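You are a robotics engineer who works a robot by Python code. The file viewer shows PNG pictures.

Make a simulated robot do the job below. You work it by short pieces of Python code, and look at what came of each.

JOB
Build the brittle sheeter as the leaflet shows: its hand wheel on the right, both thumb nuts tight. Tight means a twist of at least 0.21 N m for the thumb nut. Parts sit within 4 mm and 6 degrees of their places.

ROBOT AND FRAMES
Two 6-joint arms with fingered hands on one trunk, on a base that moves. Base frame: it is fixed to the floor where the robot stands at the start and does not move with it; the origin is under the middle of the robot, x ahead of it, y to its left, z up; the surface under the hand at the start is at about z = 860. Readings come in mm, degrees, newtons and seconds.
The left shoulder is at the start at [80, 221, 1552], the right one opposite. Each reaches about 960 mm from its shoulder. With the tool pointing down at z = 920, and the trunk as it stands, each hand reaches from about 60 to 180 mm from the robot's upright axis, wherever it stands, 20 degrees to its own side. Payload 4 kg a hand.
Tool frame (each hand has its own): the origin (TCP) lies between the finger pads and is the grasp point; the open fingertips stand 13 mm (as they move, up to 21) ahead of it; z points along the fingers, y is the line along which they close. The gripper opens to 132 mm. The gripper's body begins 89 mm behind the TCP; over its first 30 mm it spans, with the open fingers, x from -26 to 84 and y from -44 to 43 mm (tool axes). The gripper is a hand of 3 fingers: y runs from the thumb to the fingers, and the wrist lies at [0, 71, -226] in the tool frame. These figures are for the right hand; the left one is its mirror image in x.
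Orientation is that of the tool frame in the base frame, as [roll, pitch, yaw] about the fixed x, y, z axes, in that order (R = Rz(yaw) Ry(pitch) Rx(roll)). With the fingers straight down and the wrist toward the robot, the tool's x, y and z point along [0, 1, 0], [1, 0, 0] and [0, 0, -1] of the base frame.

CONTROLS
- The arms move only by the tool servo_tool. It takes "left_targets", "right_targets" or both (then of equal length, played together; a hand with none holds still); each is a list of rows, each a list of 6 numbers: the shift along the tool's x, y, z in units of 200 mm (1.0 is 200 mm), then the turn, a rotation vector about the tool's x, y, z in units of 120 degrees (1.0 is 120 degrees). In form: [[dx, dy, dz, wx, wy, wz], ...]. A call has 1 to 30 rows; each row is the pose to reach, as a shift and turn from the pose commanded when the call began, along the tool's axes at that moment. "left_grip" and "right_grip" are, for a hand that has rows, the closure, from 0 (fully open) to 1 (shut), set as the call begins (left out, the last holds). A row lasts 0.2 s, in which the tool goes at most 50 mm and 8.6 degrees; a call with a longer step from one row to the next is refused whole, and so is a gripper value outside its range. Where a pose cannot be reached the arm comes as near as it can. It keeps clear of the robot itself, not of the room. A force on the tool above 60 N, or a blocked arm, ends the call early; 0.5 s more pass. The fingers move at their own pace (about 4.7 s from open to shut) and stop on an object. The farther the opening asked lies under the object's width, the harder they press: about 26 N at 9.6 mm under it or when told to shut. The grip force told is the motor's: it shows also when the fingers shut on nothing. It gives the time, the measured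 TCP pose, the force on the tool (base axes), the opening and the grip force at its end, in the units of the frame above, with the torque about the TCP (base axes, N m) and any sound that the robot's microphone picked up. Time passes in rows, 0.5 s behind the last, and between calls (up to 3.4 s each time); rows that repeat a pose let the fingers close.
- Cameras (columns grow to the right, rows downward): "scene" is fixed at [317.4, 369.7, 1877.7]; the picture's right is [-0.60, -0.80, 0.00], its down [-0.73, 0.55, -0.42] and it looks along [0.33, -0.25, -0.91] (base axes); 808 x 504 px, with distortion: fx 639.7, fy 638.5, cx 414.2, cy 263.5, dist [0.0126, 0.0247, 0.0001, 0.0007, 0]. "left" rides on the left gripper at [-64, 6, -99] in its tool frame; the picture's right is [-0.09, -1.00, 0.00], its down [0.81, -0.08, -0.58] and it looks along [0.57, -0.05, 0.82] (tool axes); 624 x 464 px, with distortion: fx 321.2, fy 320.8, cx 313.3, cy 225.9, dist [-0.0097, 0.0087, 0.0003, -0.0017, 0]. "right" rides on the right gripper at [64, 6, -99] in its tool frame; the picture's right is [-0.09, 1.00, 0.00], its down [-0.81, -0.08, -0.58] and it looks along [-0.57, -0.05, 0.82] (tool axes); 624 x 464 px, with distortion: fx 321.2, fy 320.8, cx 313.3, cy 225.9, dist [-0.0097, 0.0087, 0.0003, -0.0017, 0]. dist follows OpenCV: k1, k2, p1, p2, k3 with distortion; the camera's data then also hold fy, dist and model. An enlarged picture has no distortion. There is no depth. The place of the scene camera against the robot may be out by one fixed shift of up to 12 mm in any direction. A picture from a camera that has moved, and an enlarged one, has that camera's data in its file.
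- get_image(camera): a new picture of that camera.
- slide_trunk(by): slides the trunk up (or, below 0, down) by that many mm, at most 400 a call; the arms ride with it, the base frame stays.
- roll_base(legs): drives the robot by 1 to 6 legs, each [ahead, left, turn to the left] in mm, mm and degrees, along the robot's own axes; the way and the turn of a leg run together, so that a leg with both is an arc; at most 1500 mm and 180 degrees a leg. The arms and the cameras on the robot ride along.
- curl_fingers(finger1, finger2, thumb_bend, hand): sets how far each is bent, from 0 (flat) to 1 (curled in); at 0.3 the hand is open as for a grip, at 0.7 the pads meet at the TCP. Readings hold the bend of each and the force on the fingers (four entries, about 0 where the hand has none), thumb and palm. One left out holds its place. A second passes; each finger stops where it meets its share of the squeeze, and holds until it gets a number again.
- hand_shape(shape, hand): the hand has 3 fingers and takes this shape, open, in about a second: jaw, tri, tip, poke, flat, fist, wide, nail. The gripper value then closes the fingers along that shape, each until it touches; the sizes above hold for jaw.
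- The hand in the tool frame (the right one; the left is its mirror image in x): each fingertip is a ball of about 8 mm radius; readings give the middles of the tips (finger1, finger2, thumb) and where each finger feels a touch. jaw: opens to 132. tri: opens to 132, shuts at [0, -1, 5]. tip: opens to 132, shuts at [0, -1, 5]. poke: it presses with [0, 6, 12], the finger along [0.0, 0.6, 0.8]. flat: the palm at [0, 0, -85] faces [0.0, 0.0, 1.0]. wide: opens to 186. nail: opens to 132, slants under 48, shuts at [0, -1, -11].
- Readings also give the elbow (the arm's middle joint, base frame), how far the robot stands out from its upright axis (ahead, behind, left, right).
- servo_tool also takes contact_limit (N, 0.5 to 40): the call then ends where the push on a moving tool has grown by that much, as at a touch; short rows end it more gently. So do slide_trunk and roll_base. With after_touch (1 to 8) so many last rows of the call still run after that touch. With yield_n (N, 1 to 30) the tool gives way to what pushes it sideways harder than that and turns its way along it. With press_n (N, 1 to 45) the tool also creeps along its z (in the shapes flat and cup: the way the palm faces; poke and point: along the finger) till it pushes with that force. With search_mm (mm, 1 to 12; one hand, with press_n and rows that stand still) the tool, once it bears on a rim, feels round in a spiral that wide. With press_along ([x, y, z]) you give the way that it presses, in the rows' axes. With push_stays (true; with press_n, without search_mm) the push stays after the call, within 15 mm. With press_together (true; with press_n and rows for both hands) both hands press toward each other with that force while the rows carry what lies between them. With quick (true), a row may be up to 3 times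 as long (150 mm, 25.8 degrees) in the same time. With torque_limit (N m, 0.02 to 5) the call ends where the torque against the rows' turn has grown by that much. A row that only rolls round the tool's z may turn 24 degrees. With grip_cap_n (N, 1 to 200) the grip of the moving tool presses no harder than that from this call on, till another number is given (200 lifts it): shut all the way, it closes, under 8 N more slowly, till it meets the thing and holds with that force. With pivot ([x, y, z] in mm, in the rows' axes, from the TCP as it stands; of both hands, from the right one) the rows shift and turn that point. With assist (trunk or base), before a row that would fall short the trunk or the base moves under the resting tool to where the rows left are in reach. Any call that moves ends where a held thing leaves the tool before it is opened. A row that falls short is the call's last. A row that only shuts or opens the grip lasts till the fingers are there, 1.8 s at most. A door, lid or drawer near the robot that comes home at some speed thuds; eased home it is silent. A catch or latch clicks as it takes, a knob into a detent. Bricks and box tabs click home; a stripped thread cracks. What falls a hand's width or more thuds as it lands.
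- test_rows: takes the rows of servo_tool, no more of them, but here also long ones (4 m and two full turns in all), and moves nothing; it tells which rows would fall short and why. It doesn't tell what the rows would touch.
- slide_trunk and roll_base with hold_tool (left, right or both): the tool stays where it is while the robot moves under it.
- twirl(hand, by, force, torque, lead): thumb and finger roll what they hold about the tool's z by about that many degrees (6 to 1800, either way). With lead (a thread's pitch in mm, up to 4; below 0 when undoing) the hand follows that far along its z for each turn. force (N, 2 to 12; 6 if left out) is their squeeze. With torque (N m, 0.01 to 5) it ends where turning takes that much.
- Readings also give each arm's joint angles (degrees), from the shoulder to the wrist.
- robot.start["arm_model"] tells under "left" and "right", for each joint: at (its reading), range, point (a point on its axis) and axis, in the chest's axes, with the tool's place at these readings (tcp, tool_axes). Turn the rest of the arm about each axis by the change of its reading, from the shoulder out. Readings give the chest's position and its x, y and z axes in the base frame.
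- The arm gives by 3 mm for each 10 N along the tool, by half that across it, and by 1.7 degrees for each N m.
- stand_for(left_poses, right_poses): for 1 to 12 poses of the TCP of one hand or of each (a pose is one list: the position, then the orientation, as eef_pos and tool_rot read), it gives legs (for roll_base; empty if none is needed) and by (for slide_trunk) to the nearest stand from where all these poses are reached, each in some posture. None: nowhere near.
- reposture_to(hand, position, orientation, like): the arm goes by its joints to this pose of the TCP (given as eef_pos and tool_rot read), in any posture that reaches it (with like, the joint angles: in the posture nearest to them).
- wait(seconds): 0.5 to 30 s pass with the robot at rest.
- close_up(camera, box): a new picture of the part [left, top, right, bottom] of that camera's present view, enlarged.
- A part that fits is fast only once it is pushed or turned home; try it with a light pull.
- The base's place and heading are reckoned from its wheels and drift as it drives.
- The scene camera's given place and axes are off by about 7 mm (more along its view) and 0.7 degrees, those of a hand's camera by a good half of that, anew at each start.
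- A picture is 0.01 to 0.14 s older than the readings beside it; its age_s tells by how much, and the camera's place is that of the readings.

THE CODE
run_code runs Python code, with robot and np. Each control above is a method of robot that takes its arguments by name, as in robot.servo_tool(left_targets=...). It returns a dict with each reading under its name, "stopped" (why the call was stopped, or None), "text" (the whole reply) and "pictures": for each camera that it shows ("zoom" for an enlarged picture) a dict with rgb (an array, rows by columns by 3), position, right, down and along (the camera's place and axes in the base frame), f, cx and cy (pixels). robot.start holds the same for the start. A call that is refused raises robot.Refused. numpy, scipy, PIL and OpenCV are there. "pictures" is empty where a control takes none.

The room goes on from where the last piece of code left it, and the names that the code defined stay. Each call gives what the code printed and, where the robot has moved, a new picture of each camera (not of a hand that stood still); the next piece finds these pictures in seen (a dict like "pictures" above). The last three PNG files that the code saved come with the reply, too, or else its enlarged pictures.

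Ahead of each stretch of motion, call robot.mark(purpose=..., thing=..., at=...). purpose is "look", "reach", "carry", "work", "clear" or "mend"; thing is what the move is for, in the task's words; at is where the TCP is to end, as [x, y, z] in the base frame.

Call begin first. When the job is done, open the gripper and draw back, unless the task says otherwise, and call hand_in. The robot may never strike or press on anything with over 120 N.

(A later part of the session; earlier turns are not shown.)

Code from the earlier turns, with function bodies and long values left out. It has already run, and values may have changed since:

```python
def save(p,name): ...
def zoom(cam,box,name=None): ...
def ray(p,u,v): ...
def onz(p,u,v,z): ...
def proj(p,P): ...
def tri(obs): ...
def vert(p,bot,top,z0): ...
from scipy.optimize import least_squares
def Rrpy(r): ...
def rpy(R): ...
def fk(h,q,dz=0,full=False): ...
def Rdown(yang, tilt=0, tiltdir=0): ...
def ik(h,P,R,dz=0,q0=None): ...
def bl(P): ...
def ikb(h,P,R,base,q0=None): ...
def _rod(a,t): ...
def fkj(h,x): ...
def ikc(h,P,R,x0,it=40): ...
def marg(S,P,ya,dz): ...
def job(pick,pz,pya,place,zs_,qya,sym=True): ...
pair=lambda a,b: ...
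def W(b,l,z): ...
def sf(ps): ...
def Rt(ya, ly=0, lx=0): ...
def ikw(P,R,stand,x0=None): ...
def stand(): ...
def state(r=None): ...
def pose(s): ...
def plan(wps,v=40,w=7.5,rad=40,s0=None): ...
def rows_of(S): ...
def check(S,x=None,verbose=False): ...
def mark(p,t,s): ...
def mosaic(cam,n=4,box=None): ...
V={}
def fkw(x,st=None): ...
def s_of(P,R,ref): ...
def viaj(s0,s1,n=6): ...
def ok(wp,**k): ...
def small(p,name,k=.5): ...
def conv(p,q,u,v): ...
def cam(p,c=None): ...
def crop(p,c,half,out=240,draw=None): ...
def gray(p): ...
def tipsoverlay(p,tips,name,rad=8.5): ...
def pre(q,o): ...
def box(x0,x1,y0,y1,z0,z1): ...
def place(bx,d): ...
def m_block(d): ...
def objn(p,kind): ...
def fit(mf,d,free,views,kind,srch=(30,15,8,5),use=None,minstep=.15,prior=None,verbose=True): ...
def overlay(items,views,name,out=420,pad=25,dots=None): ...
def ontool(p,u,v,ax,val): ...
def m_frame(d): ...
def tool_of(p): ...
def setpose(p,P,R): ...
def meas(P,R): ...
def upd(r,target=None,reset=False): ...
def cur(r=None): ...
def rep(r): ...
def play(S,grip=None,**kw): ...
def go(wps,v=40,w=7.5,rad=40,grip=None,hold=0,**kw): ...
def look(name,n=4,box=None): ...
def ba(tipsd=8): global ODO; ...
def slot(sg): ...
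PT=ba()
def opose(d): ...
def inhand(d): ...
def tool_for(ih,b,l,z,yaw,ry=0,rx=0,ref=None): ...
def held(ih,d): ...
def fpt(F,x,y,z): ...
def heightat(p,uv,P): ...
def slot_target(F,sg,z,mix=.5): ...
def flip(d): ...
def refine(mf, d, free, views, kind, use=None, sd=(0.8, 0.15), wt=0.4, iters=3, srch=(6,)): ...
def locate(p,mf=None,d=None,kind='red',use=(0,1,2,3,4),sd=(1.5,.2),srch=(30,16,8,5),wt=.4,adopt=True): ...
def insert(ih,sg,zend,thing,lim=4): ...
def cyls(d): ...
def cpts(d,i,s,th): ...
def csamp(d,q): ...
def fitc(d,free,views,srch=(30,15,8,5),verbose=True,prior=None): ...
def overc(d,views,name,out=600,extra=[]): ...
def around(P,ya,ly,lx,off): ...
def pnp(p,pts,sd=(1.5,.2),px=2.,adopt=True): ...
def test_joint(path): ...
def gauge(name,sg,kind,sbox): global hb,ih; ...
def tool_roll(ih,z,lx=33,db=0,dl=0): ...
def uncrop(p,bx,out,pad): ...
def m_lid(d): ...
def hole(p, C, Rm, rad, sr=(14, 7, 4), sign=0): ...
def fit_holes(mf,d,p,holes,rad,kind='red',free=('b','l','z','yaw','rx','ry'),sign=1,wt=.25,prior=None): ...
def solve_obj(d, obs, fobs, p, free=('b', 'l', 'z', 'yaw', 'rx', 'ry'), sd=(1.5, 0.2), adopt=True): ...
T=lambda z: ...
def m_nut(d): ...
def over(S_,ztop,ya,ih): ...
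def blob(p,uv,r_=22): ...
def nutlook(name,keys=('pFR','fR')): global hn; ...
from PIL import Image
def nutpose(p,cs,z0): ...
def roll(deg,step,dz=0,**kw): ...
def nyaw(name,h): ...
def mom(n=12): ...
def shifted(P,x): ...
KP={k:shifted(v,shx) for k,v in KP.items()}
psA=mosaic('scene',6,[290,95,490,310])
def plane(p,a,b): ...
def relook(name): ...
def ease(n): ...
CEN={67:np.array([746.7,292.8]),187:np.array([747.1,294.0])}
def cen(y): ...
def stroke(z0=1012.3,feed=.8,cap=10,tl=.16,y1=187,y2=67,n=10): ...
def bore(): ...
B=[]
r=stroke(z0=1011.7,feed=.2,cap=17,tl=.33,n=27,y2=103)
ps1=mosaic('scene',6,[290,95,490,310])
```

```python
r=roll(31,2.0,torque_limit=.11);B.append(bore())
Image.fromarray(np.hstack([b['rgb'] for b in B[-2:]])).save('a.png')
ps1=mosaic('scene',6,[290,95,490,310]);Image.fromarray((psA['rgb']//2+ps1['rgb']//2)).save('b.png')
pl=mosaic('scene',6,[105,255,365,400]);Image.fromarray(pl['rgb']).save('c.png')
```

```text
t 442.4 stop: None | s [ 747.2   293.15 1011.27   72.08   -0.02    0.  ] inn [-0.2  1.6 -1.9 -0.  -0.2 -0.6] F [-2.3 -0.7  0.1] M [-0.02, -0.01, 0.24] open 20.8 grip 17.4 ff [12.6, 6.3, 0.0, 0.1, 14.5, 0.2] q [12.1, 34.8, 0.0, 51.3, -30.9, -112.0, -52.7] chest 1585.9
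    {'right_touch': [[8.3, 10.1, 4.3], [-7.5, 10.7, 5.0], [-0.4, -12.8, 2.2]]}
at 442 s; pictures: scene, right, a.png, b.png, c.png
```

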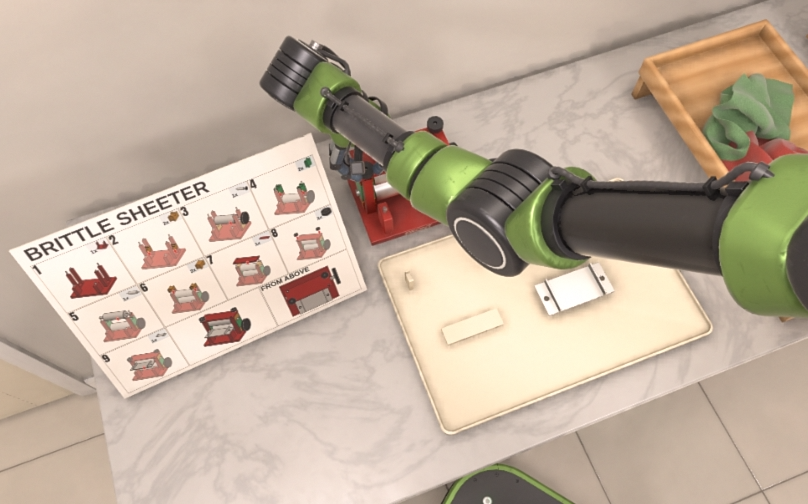

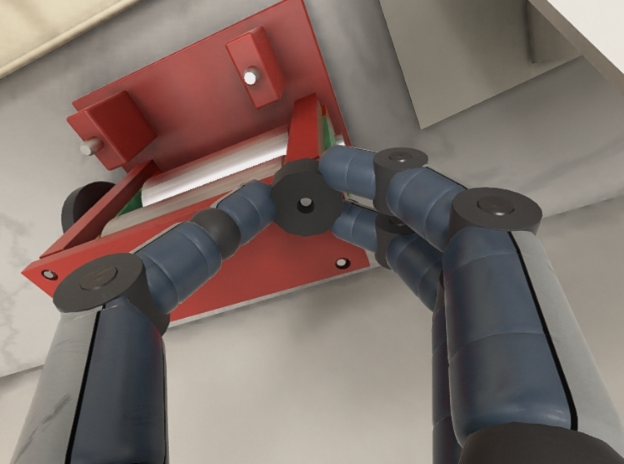

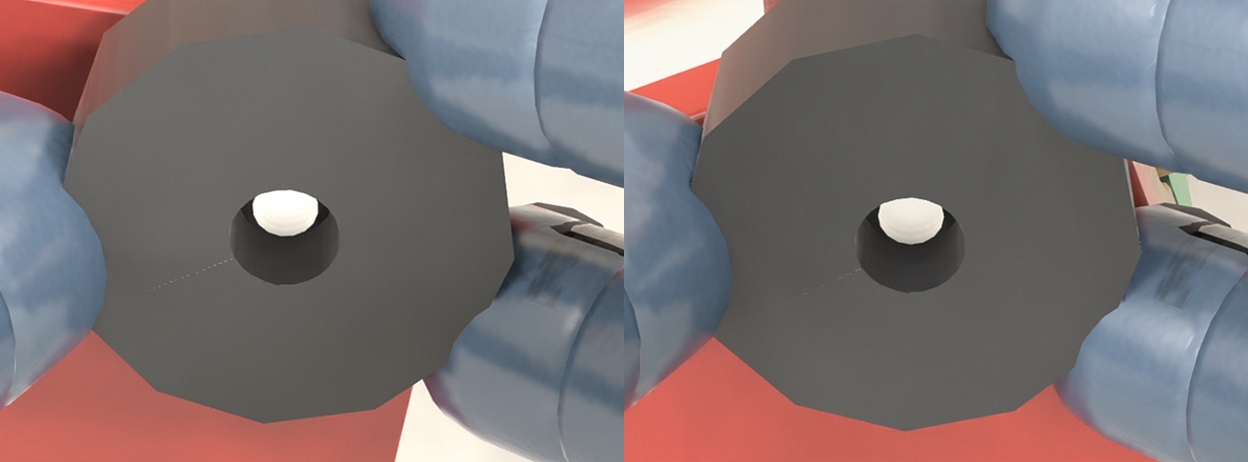

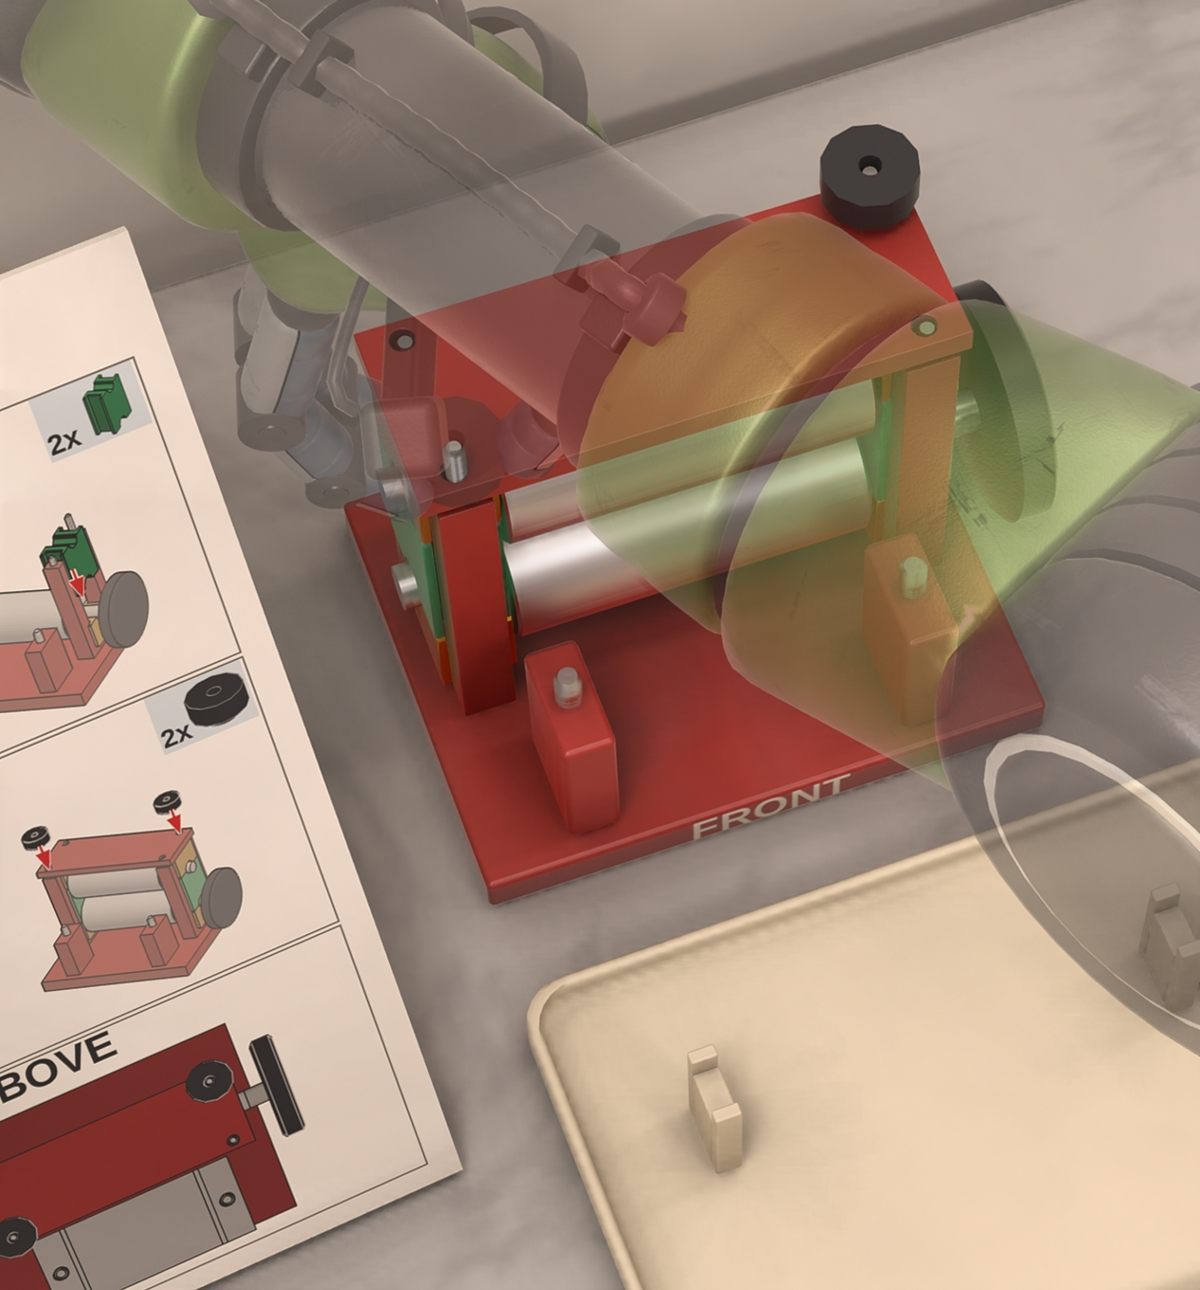

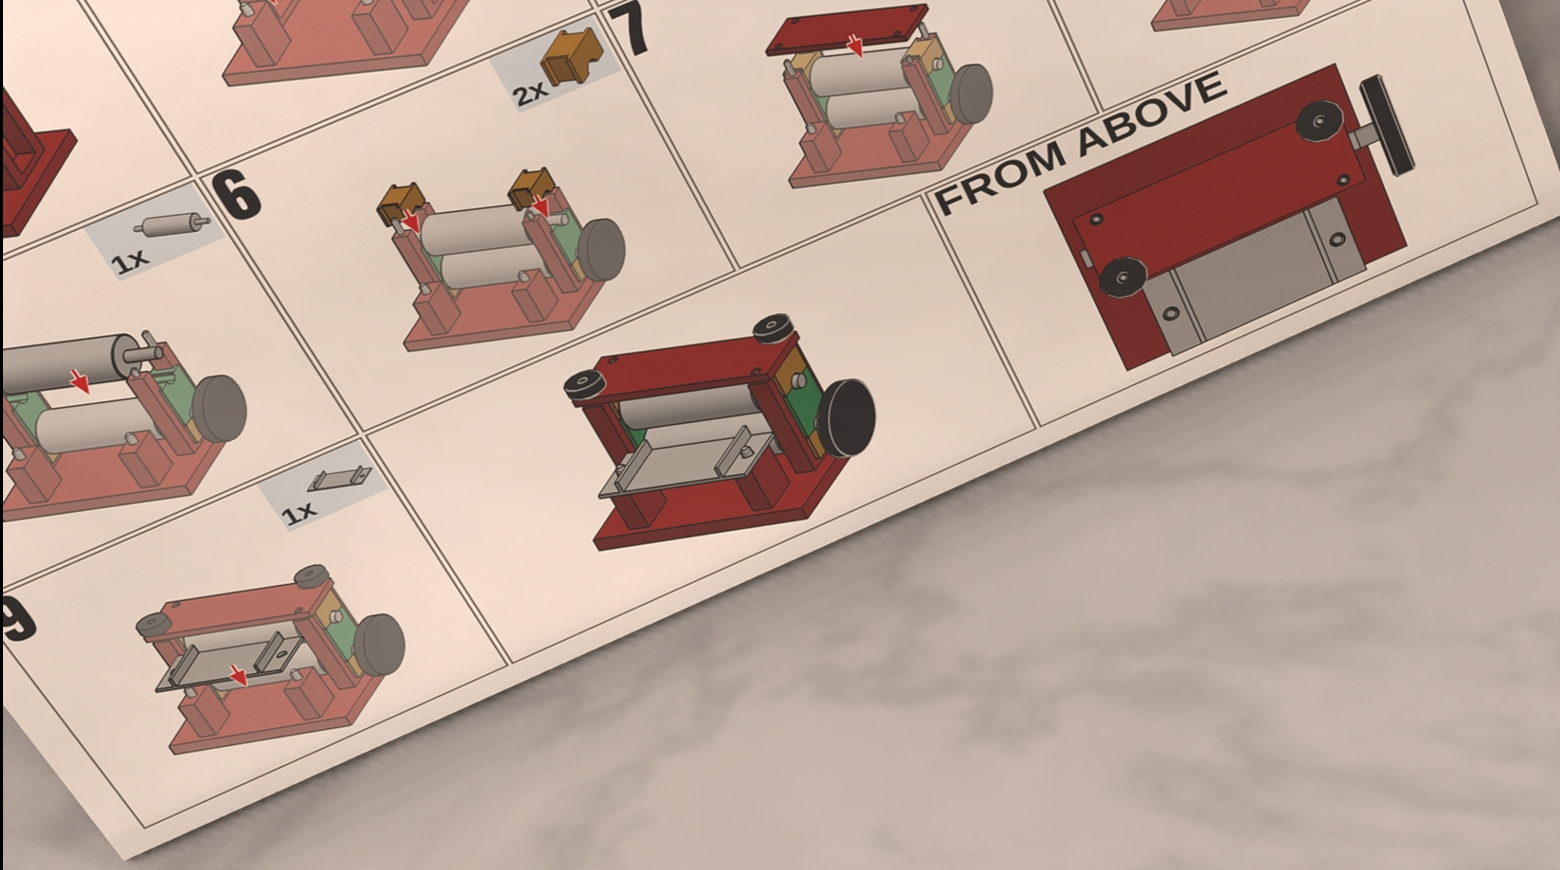

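```python
r=stroke(z0=1011.3,feed=.1,cap=19,tl=.31,n=22,y1=132,y2=88);B.append(bore())
Image.fromarray(np.hstack([b['rgb'] for b in B[-2:]])).save('a.png')
ps1=mosaic('scene',6,[290,95,490,310]);Image.fromarray((psA['rgb']//2+ps1['rgb']//2)).save('b.png')
```

```text
t 445.7 stop: None | s [ 747.32  293.25 1011.3   132.      0.     -0.  ] inn [-0.2  1.6 -1.9 -0.  -0.2 -0.6] F [-0.3  0.2 -0.2] M [-0.02, 0.03, -0.01] open 36.6 grip 0.0 ff [0.1, 0.0, 0.0, 0.0, 0.0, 0.0] q [10.3, 21.7, 0.0, 72.5, -38.7, -83.4, -104.4] chest 1585.9
t 453.3 stop: None | s [ 747.17  292.81 1011.2    88.      0.     -0.  ] inn [-0.2  1.6 -1.9 -0.  -0.2 -0.6] F [-2.4 -1.7  0.2] M [-0.02, 0.0, 0.27] open 17.8 grip 19.1 ff [14.7, 8.0, 0.1, 0.0, 18.7, 0.1] q [11.0, 30.9, 0.0, 58.0, -36.5, -105.9, -67.4] chest 1585.9
    {'right_touch': [[8.2, 10.4, 4.8], [-8.2, 12.5, 4.4], [0.3, -11.9, 5.6]]}
at 453 s; pictures: scene, right, a.png, b.png
```

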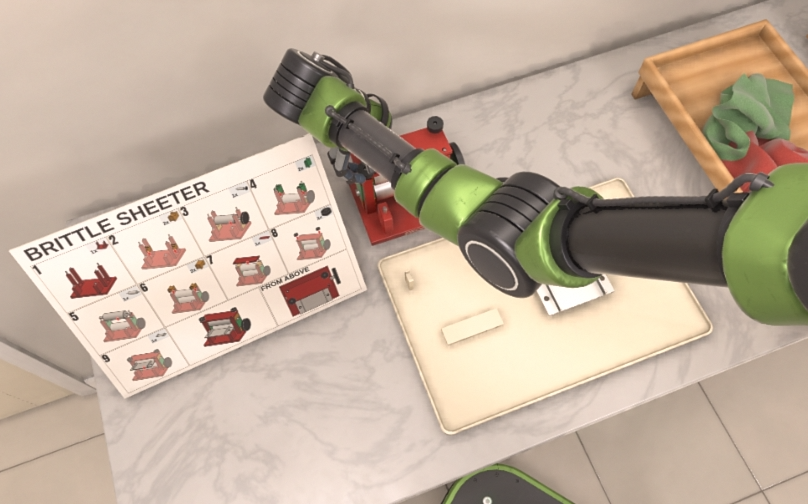

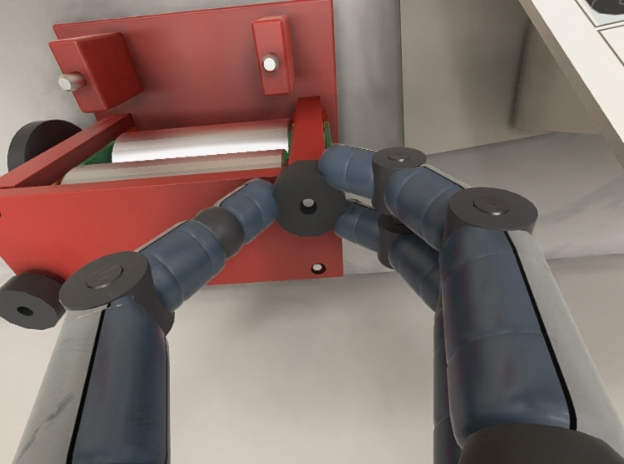

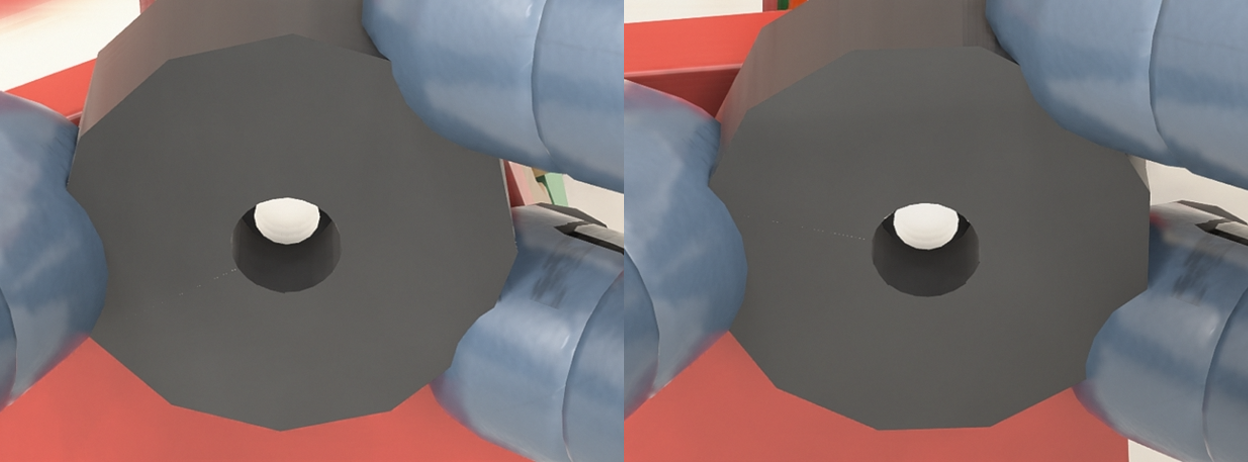

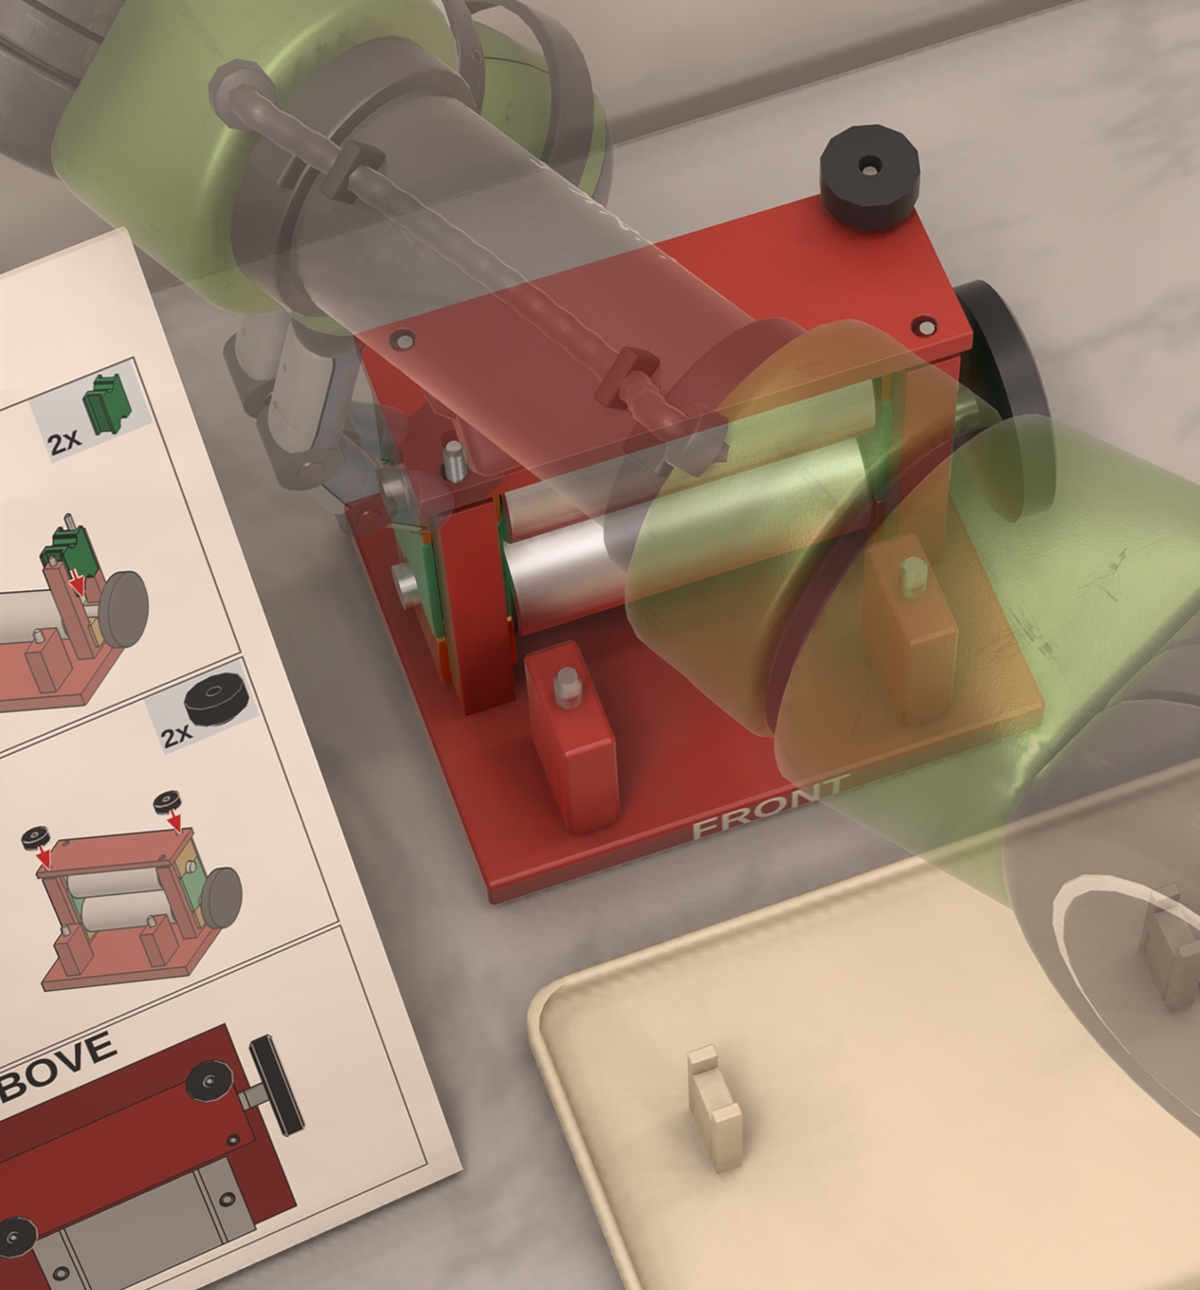

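```python
r=roll(18,2.0,torque_limit=.08);B.append(bore())
Image.fromarray(np.hstack([b['rgb'] for b in B[-2:]])).save('a.png')
pf=mosaic('scene',6,[505,245,645,335]);Image.fromarray(pf['rgb']).save('b.png')
print({k:bl(v).round(1) for k,v in PT.items() if k[0]=='f'})
```

```text
t 455.7 stop: None | s [ 747.13  293.11 1011.14   70.14   -0.02    0.  ] inn [-0.3  2.  -0.4 -0.  -0.1 -0.9] F [-3.7 -1.2  0. ] M [0.0, 0.04, 0.38] open 17.6 grip 18.6 ff [17.3, 7.9, 0.0, 0.0, 19.6, 0.0] q [12.3, 35.0, 0.0, 50.9, -30.1, -112.6, -51.3] chest 1586.3
    {'right_touch': [[7.4, 11.0, 5.5], [-8.4, 11.9, 4.7], [0.2, -11.9, 4.2]]}
{'fBL': array([507. ,  87.6, 876.4]), 'fBR': array([505.9, -33.9, 876.9]), 'fFL': array([450.1,  88.5, 876.6]), 'fFR': array([448.6, -33.1, 876.3]), 'fhL': array([478.5,  79.5, 877. ]), 'fhR': array([477.4, -24.8, 876.8])}
at 456 s; pictures: scene, right, a.png, b.png
```

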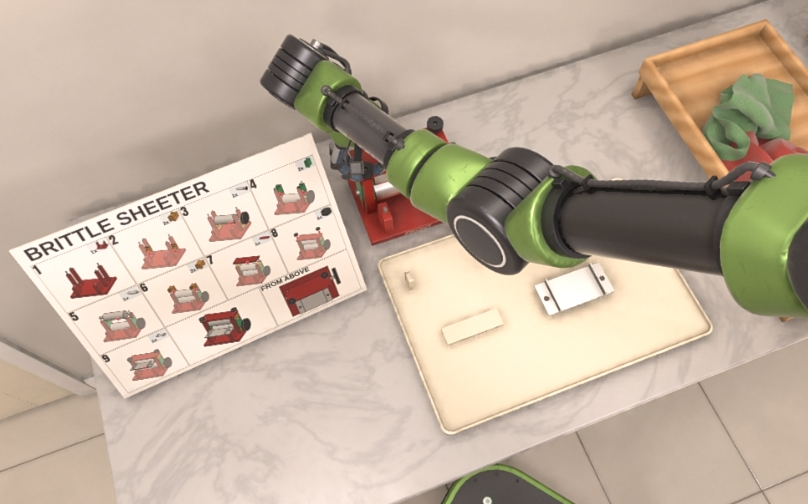

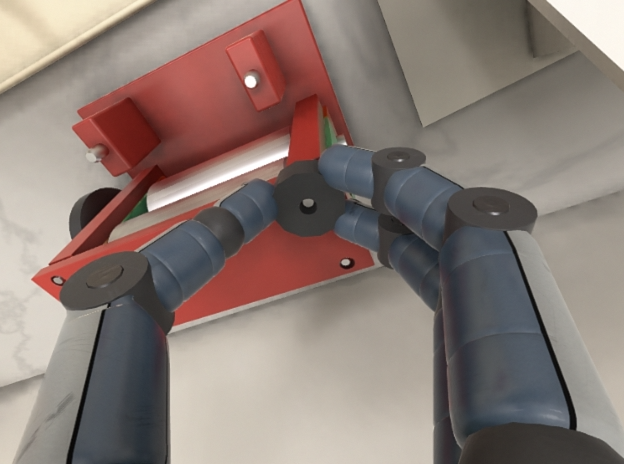

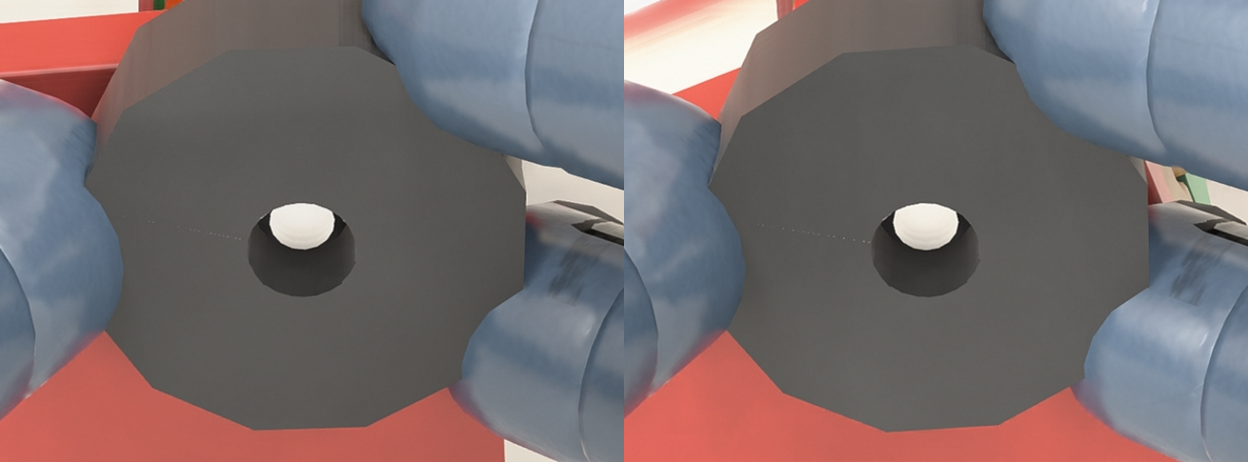

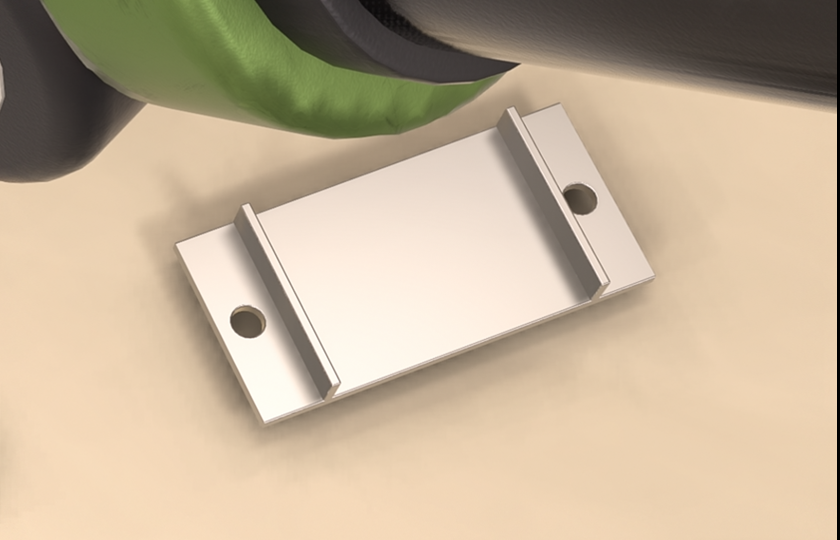

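```python
q=cam(pf)
for nm,u,z in (('BL',(175,244),876.6),('BR',(560,102),876.6),('FL',(263,422),876.6),('FR',(654,276),876.6),('ribLo',(234,222),876.6),('ribRi',(498,126),876.6),('hL',(248,321),876.6),('hR',(580,199),876.6),('rT',(246,206),888),('rT',(335,384),888),('rT',(512,109),888),('rT',(604,283),888)):
    print(nm,bl(onz(q,*u,z)).round(1))
s0=state()
wp1=[(746.5,292,1034,88,0,0),(715,258,1042,90,-2,0)]
wp2=[(560,100,1020,89.5,-5,0),(474,27.3,918,89.5,-5,0)]
if ok(wp1+wp2,rad=[8,5,60]):
    mark('clear','thumb nut',wp1[-1])
    r=upd(robot.servo_tool(right_targets=[[0]*6],right_grip=.73));rep(r)
    if r['right_opening']>30:
        r=go(wp1,v=25,rad=8)
        if not r['stopped']:
            mark('reach','feed table',wp2[-1]);r=go(wp2,v=26,rad=60,grip=0)
            p=look('ft_a');small(p,'a.png');print(r['right_fingertips'])
            psB=mosaic('scene',6,[290,95,490,310]);Image.fromarray(psB['rgb']).save('b.png')
```

```text
BL [507.2  87.9 876.6]
BR [506.1 -34.  876.6]
FL [450.4  88.8 876.6]
FR [448.8 -32.8 876.6]
ribLo [507.1  69.5 876.6]
ribRi [506.  -13.9 876.6]
hL [478.7  79.2 876.6]
hR [477.2 -24.8 876.6]
rT [506.7  68.3 888. ]
rT [450.1  69.3 888. ]
rT [505.7 -15.1 888. ]
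rT [449.2 -13.6 888. ]
rows 15 jmin [  11.  -23.   50.  -42. -112.  -85.] jmax [ 40.  36. 112. -31. -79. -53.] err 0.1
t 457.8 stop: None | s [ 747.04  293.17 1011.05   70.3    -0.03    0.  ] inn [-0.6  0.4 -0.6 -0.  -0.1 -1.2] F [-0.3  0.   0.2] M [-0.01, -0.03, 0.01] open 35.3 grip 0.1 ff [0.0, 0.1, 0.0, 0.0, 0.0, 0.1] q [12.2, 34.9, 0.0, 51.2, -30.4, -112.7, -51.6] chest 1586.1
    {'left_mean force': [-0.07, -0.11, 0.16], 'right_mean force': [-0.41, -0.53, -0.27]}
t 459.4 stop: None | s [ 714.92  258.11 1042.06   89.94   -2.02   -0.02] inn [-0.5  0.7  0.4  0.1 -0.1  0.3] F [-0.9  0.8  0.3] M [0.0, -0.01, -0.01] open 35.3 grip 0.0 ff [0.1, 0.0, 0.1, 0.1, 0.0, 0.0] q [12.4, 21.4, 0.0, 78.0, -39.7, -111.6, -75.3] chest 1586.1
t 463.9 stop: None | s [474.11  27.54 917.55  89.45  -5.02   0.02] inn [ 0.6  1.3 -2.5 -0.1 -0.1  0.2] F [0.3 0.5 0.3] M [0.0, 0.01, 0.0] open 131.4 grip 0.1 ff [0.0, 0.0, 0.0, 0.1, 0.0, 0.0] q [41.2, -23.4, 0.0, 105.5, -40.5, -77.7, -84.1] chest 1586.2
[[12.6, 74.0, 5.3], [-11.4, 74.3, 4.4], [-0.9, -74.8, 4.4]]
at 464 s; pictures: scene, right, a.png, b.png
```

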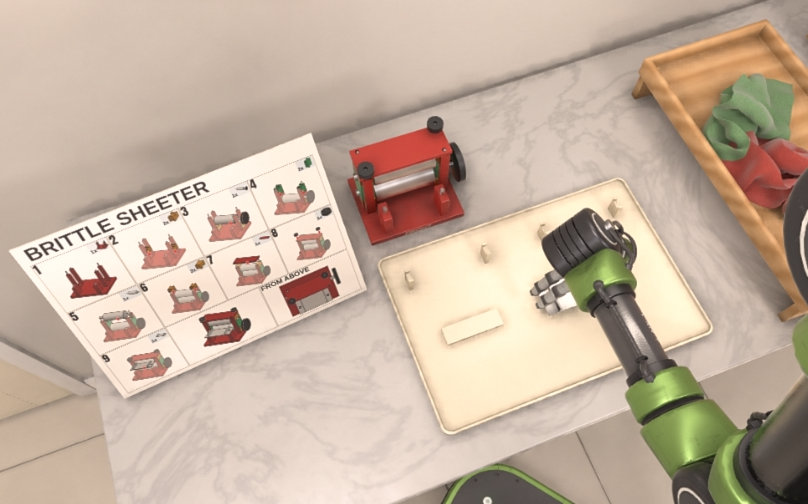

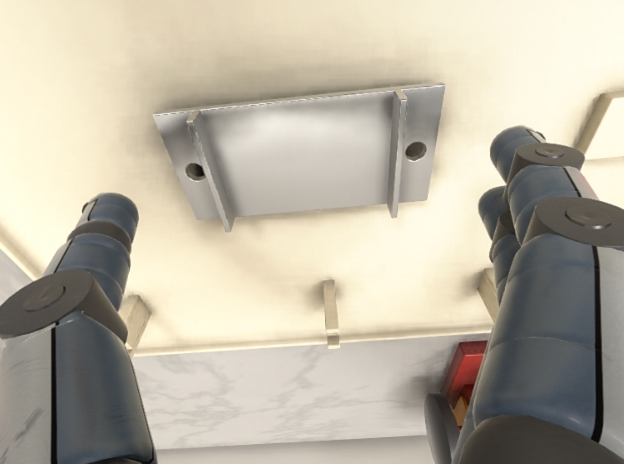

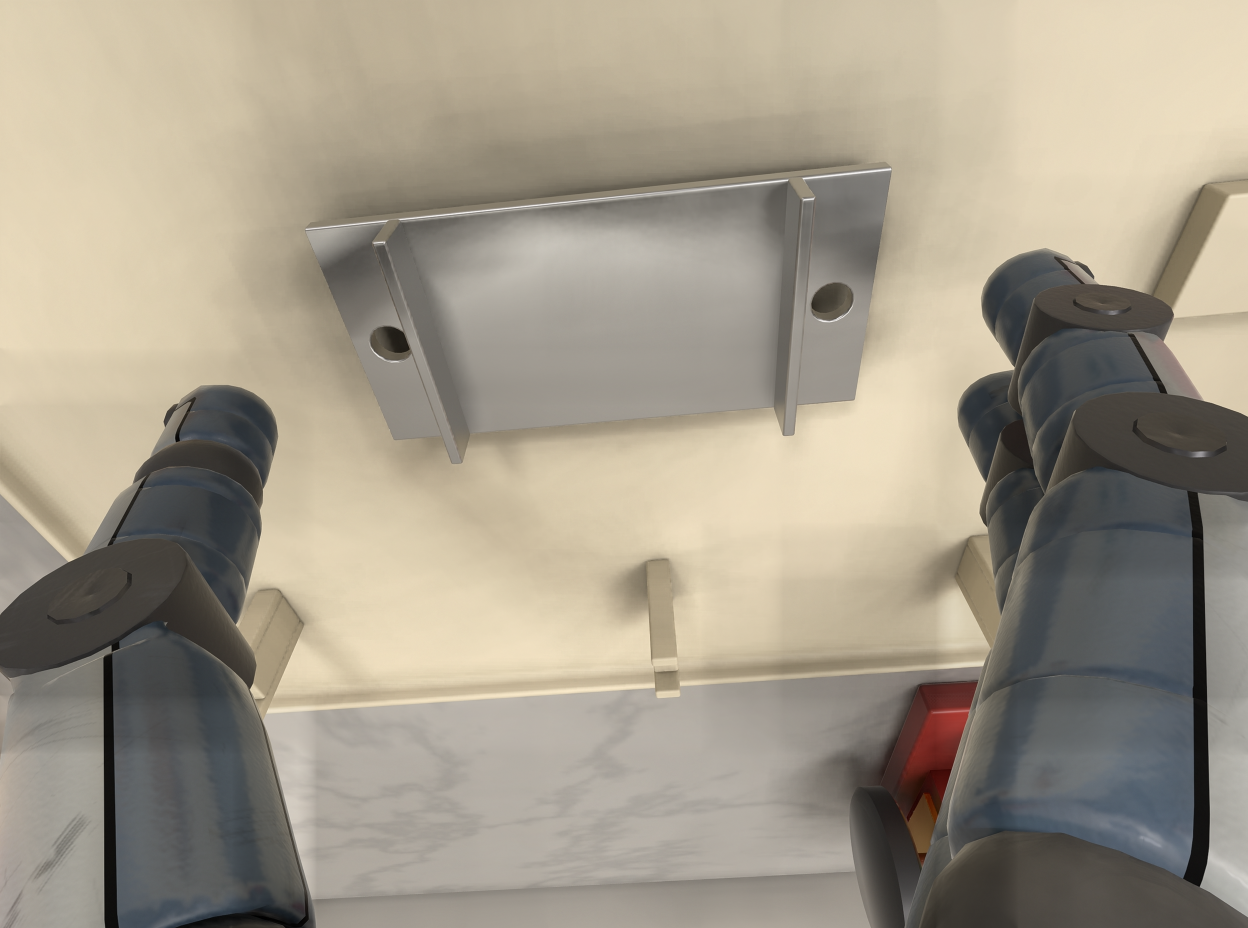

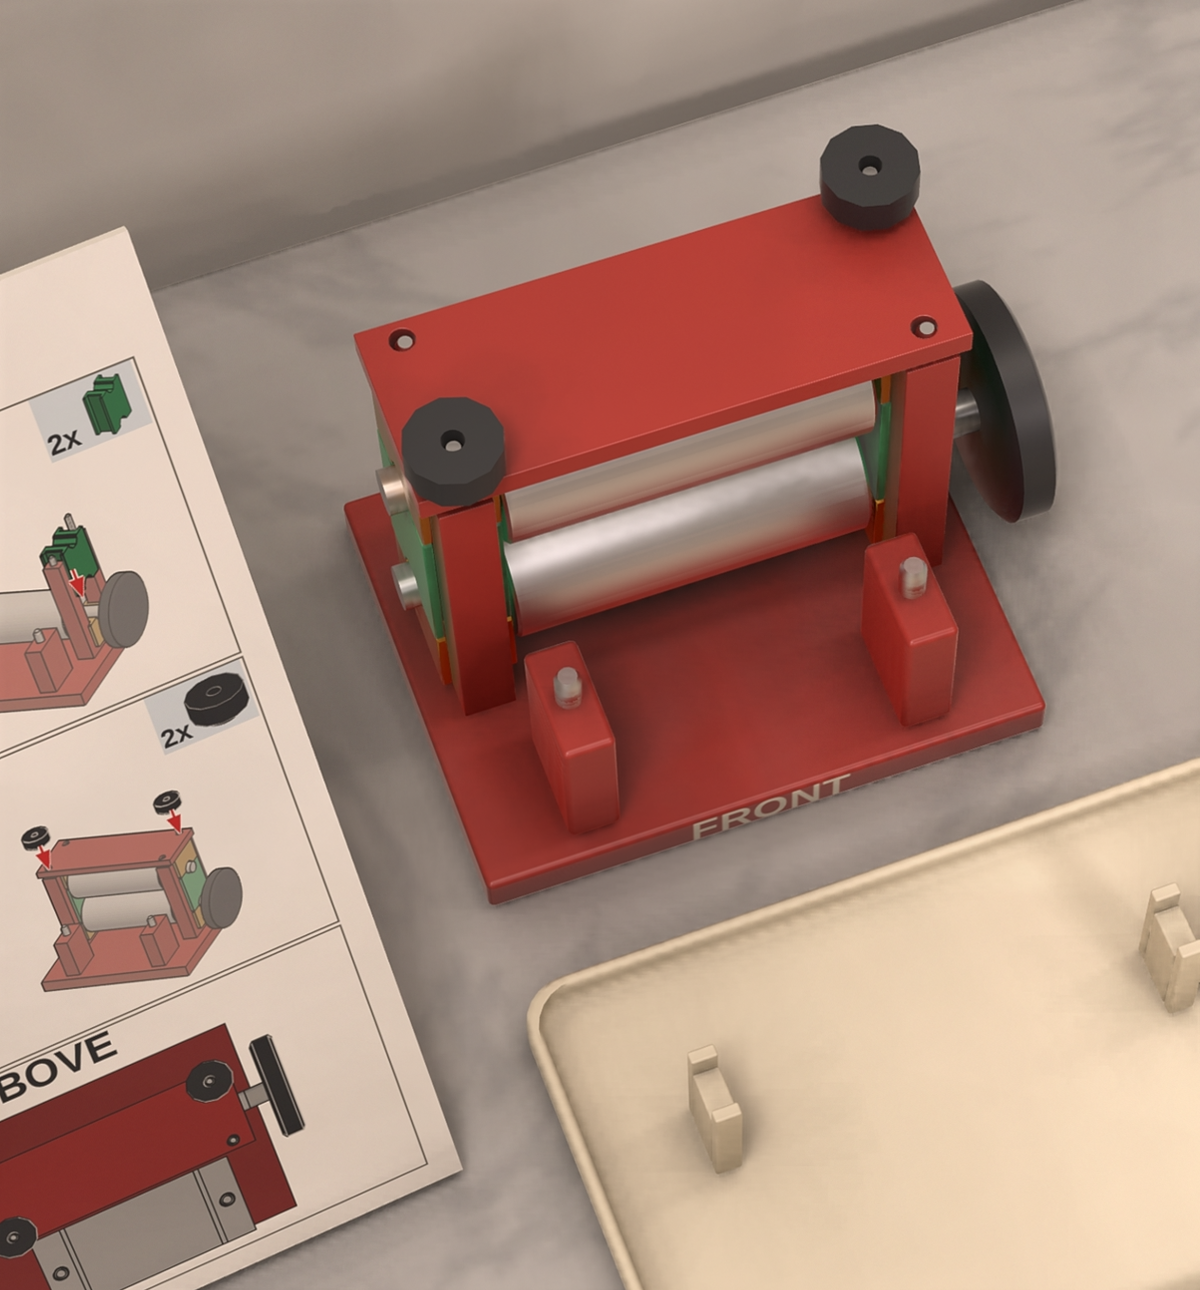

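```python
def ftp(d):
    a,c,h,y,rh,T=d['a'],d['c'],d['h'],d['y'],d['rh'],d['T']
    return dict(FR=(-a,-c,0),FL=(-a,c,0),BL=(a,c,0),BR=(a,-c,0),hL=(0,h,0),hR=(0,-h,0),rLF=(-a,y,rh),rLB=(a,y,rh),rRF=(-a,-y,rh),rRB=(a,-y,rh),FLb=(-a,c,-T))
def ftfit(d,obs,free,prior=None):
    def f(x):
        dd={**d,**dict(zip(free,x))};K=ftp(dd)
        return np.concatenate([proj(cam(p),fpt(dd,*K[k]))[0]-np.array(u)*sc for p,sc,o in obs for k,u in o.items()]+[[(dd[k]-v[0])/v[1] for k,v in (prior or {}).items()]])
    s=least_squares(f,[d[k] for k in free],loss='soft_l1',f_scale=2);d={**d,**dict(zip(free,s.x))};print({k:round(float(d[k]),2) for k in free},'res',np.abs(s.fun).mean().round(2),np.abs(s.fun).max().round(1));return d
FT=dict(b=478,l=27.3,z=876.6,yaw=-.6,rx=0,ry=0,a=28.5,c=61,h=52.2,y=41.5,rh=11.5,T=2.8)
o1=dict(FR=(306,230),FL=(891,169),BL=(854,401),BR=(395,440),hL=(832,302),hR=(391,344),rLF=(808,199),rLB=(788,435),rRF=(380,244),rRB=(457,463),FLb=(887,162))
o2=dict(BL=(175,244),BR=(560,102),FL=(263,422),FR=(654,276),hL=(248,321),hR=(580,199),rLB=(246,205),rLF=(335,384),rRB=(512,108),rRF=(604,283))
FT=ftfit(FT,[(V['ft_a'],2,o1),(pf,1,o2)],['b','l','z','yaw','a','c','h','y','rh','T'])
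F1=ftfit(FT,[(V['ft_a'],2,o1)],['b','l','z','yaw','rx','ry'])
print(np.linalg.norm(KP['fL']-KP['fR'])/2,state())
```

```text
{'b': 479.42, 'l': 25.8, 'z': 876.04, 'yaw': -0.51, 'a': 28.94, 'c': 61.52, 'h': 52.67, 'y': 41.89, 'rh': 12.15, 'T': 3.57} res 2.51 7.8
{'b': 479.44, 'l': 25.72, 'z': 876.19, 'yaw': -0.5, 'rx': -0.02, 'ry': -0.03} res 0.83 3.1
51.911048936191115 [474.02  27.66 917.58  89.42  -5.05   0.02]
at 464 s; pictures: none, as the robot has not moved
```

```python
FT=F1
t=(475.3,25.8,880.2,89.5,-5,0);mark('reach','feed table',t)
r=go([(475.3,25.6,900,89.5,-5,0),t],v=10,rad=5)
p=look('ft_b');small(p,'a.png');print(state())
print({k:(proj(cam(p),fpt(FT,*v))[0]/2).round(0).tolist() for k,v in ftp(FT).items()})
```

```text
t 465.6 stop: None | s [475.58  26.06 880.02  89.46  -5.02   0.02] inn [ 1.6  1.5 -1.  -0.1 -0.1  0.2] F [-0.4  0.2  0.2] M [0.01, 0.02, 0.0] open 131.4 grip 0.1 ff [0.0, 0.0, 0.1, 0.1, 0.0, 0.0] q [41.5, -21.6, 0.0, 97.8, -41.5, -73.1, -80.4] chest 1586.2
[475.58  26.3  880.1   89.44  -5.05   0.03]
{'FR': [227.0, 305.0], 'FL': [980.0, 230.0], 'BL': [911.0, 495.0], 'BR': [355.0, 539.0], 'hL': [892.0, 387.0], 'hR': [344.0, 435.0], 'rLF': [878.0, 276.0], 'rLB': [834.0, 544.0], 'rRF': [315.0, 330.0], 'rRB': [428.0, 575.0], 'FLb': [971.0, 222.0]}
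at 466 s; pictures: scene, right, a.png
```

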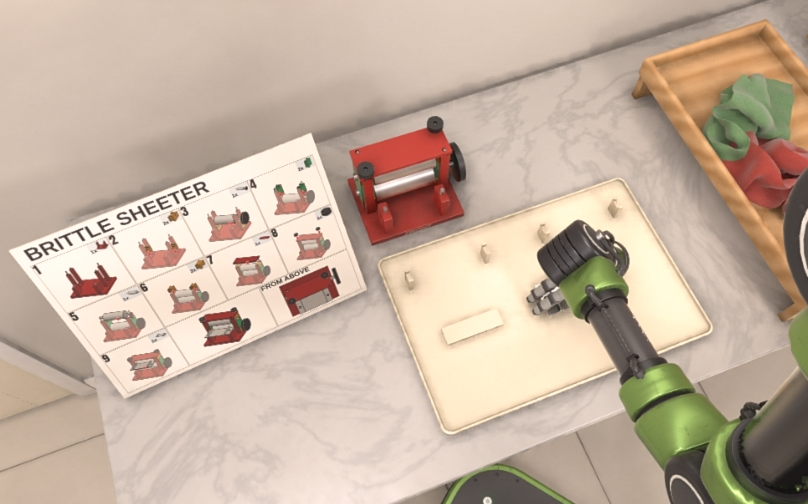

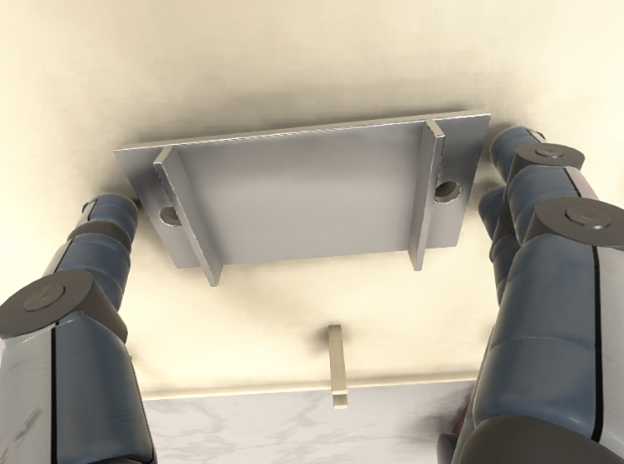

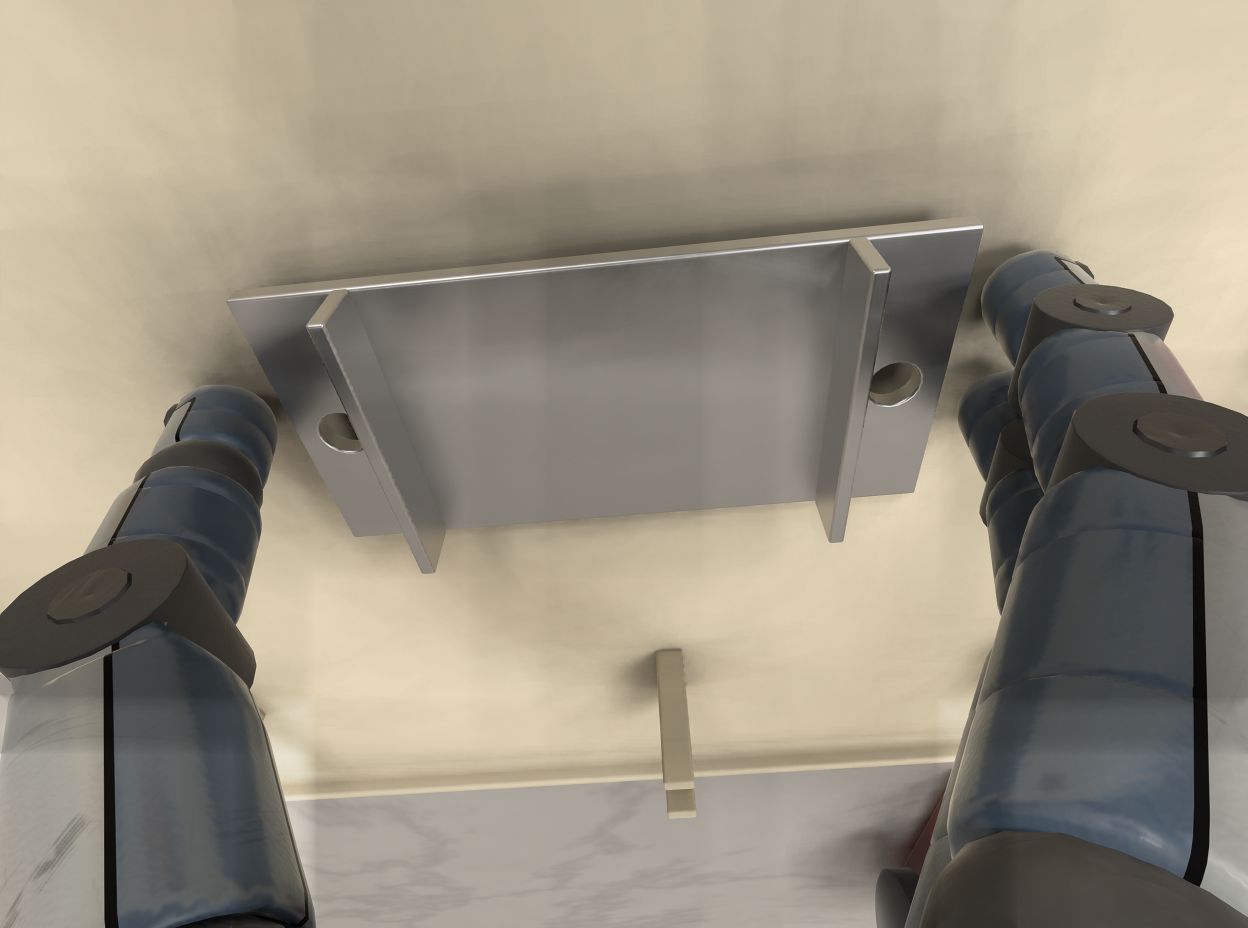

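```python
o3=dict(FR=(227,302),FL=(983,226),BL=(913,492),BR=(356,537),hL=(895,384),rLF=(881,273),rLB=(836,542),rRF=(316,327),rRB=(429,573))
FT=ftfit(FT,[(V['ft_b'],2,o3)],['b','l','z','yaw','rx','ry']);print(inhand(FT)[0])
r=upd(robot.servo_tool(right_targets=[[0]*6],right_grip=.25,grip_cap_n=12));rep(r);print(r['right_fingertips'])
p=look('ft_c');small(p,'a.png')
```

```text
{'b': 478.89, 'l': 26.07, 'z': 876.15, 'yaw': -0.48, 'rx': -0.08, 'ry': 0.11} res 0.56 1.6
[-2.96 -0.2   4.22]
t 466.8 stop: None | s [475.8   26.38 879.97  89.41  -5.07   0.03] inn [ 1.7  0.6 -1.   0.  -0.2  0.2] F [ 0.2  0.1 -0.8] M [-0.07, 0.04, -0.03] open 118.5 grip 12.2 ff [6.1, 5.9, 0.1, 0.0, 12.2, 0.0] q [41.4, -21.5, 0.0, 97.7, -41.6, -73.2, -80.3] chest 1586.2
    {'left_mean force': [0.27, 0.14, 0.02], 'right_mean force': [-0.21, -0.09, 0.1], 'right_touch': [[11.6, 60.9, 3.6], [-11.1, 60.7, 4.2], [0.1, -61.0, 3.2]]}
[[12.9, 67.0, 5.9], [-12.3, 66.6, 5.9], [0.6, -67.1, 5.0]]
at 467 s; pictures: scene, right, a.png
```

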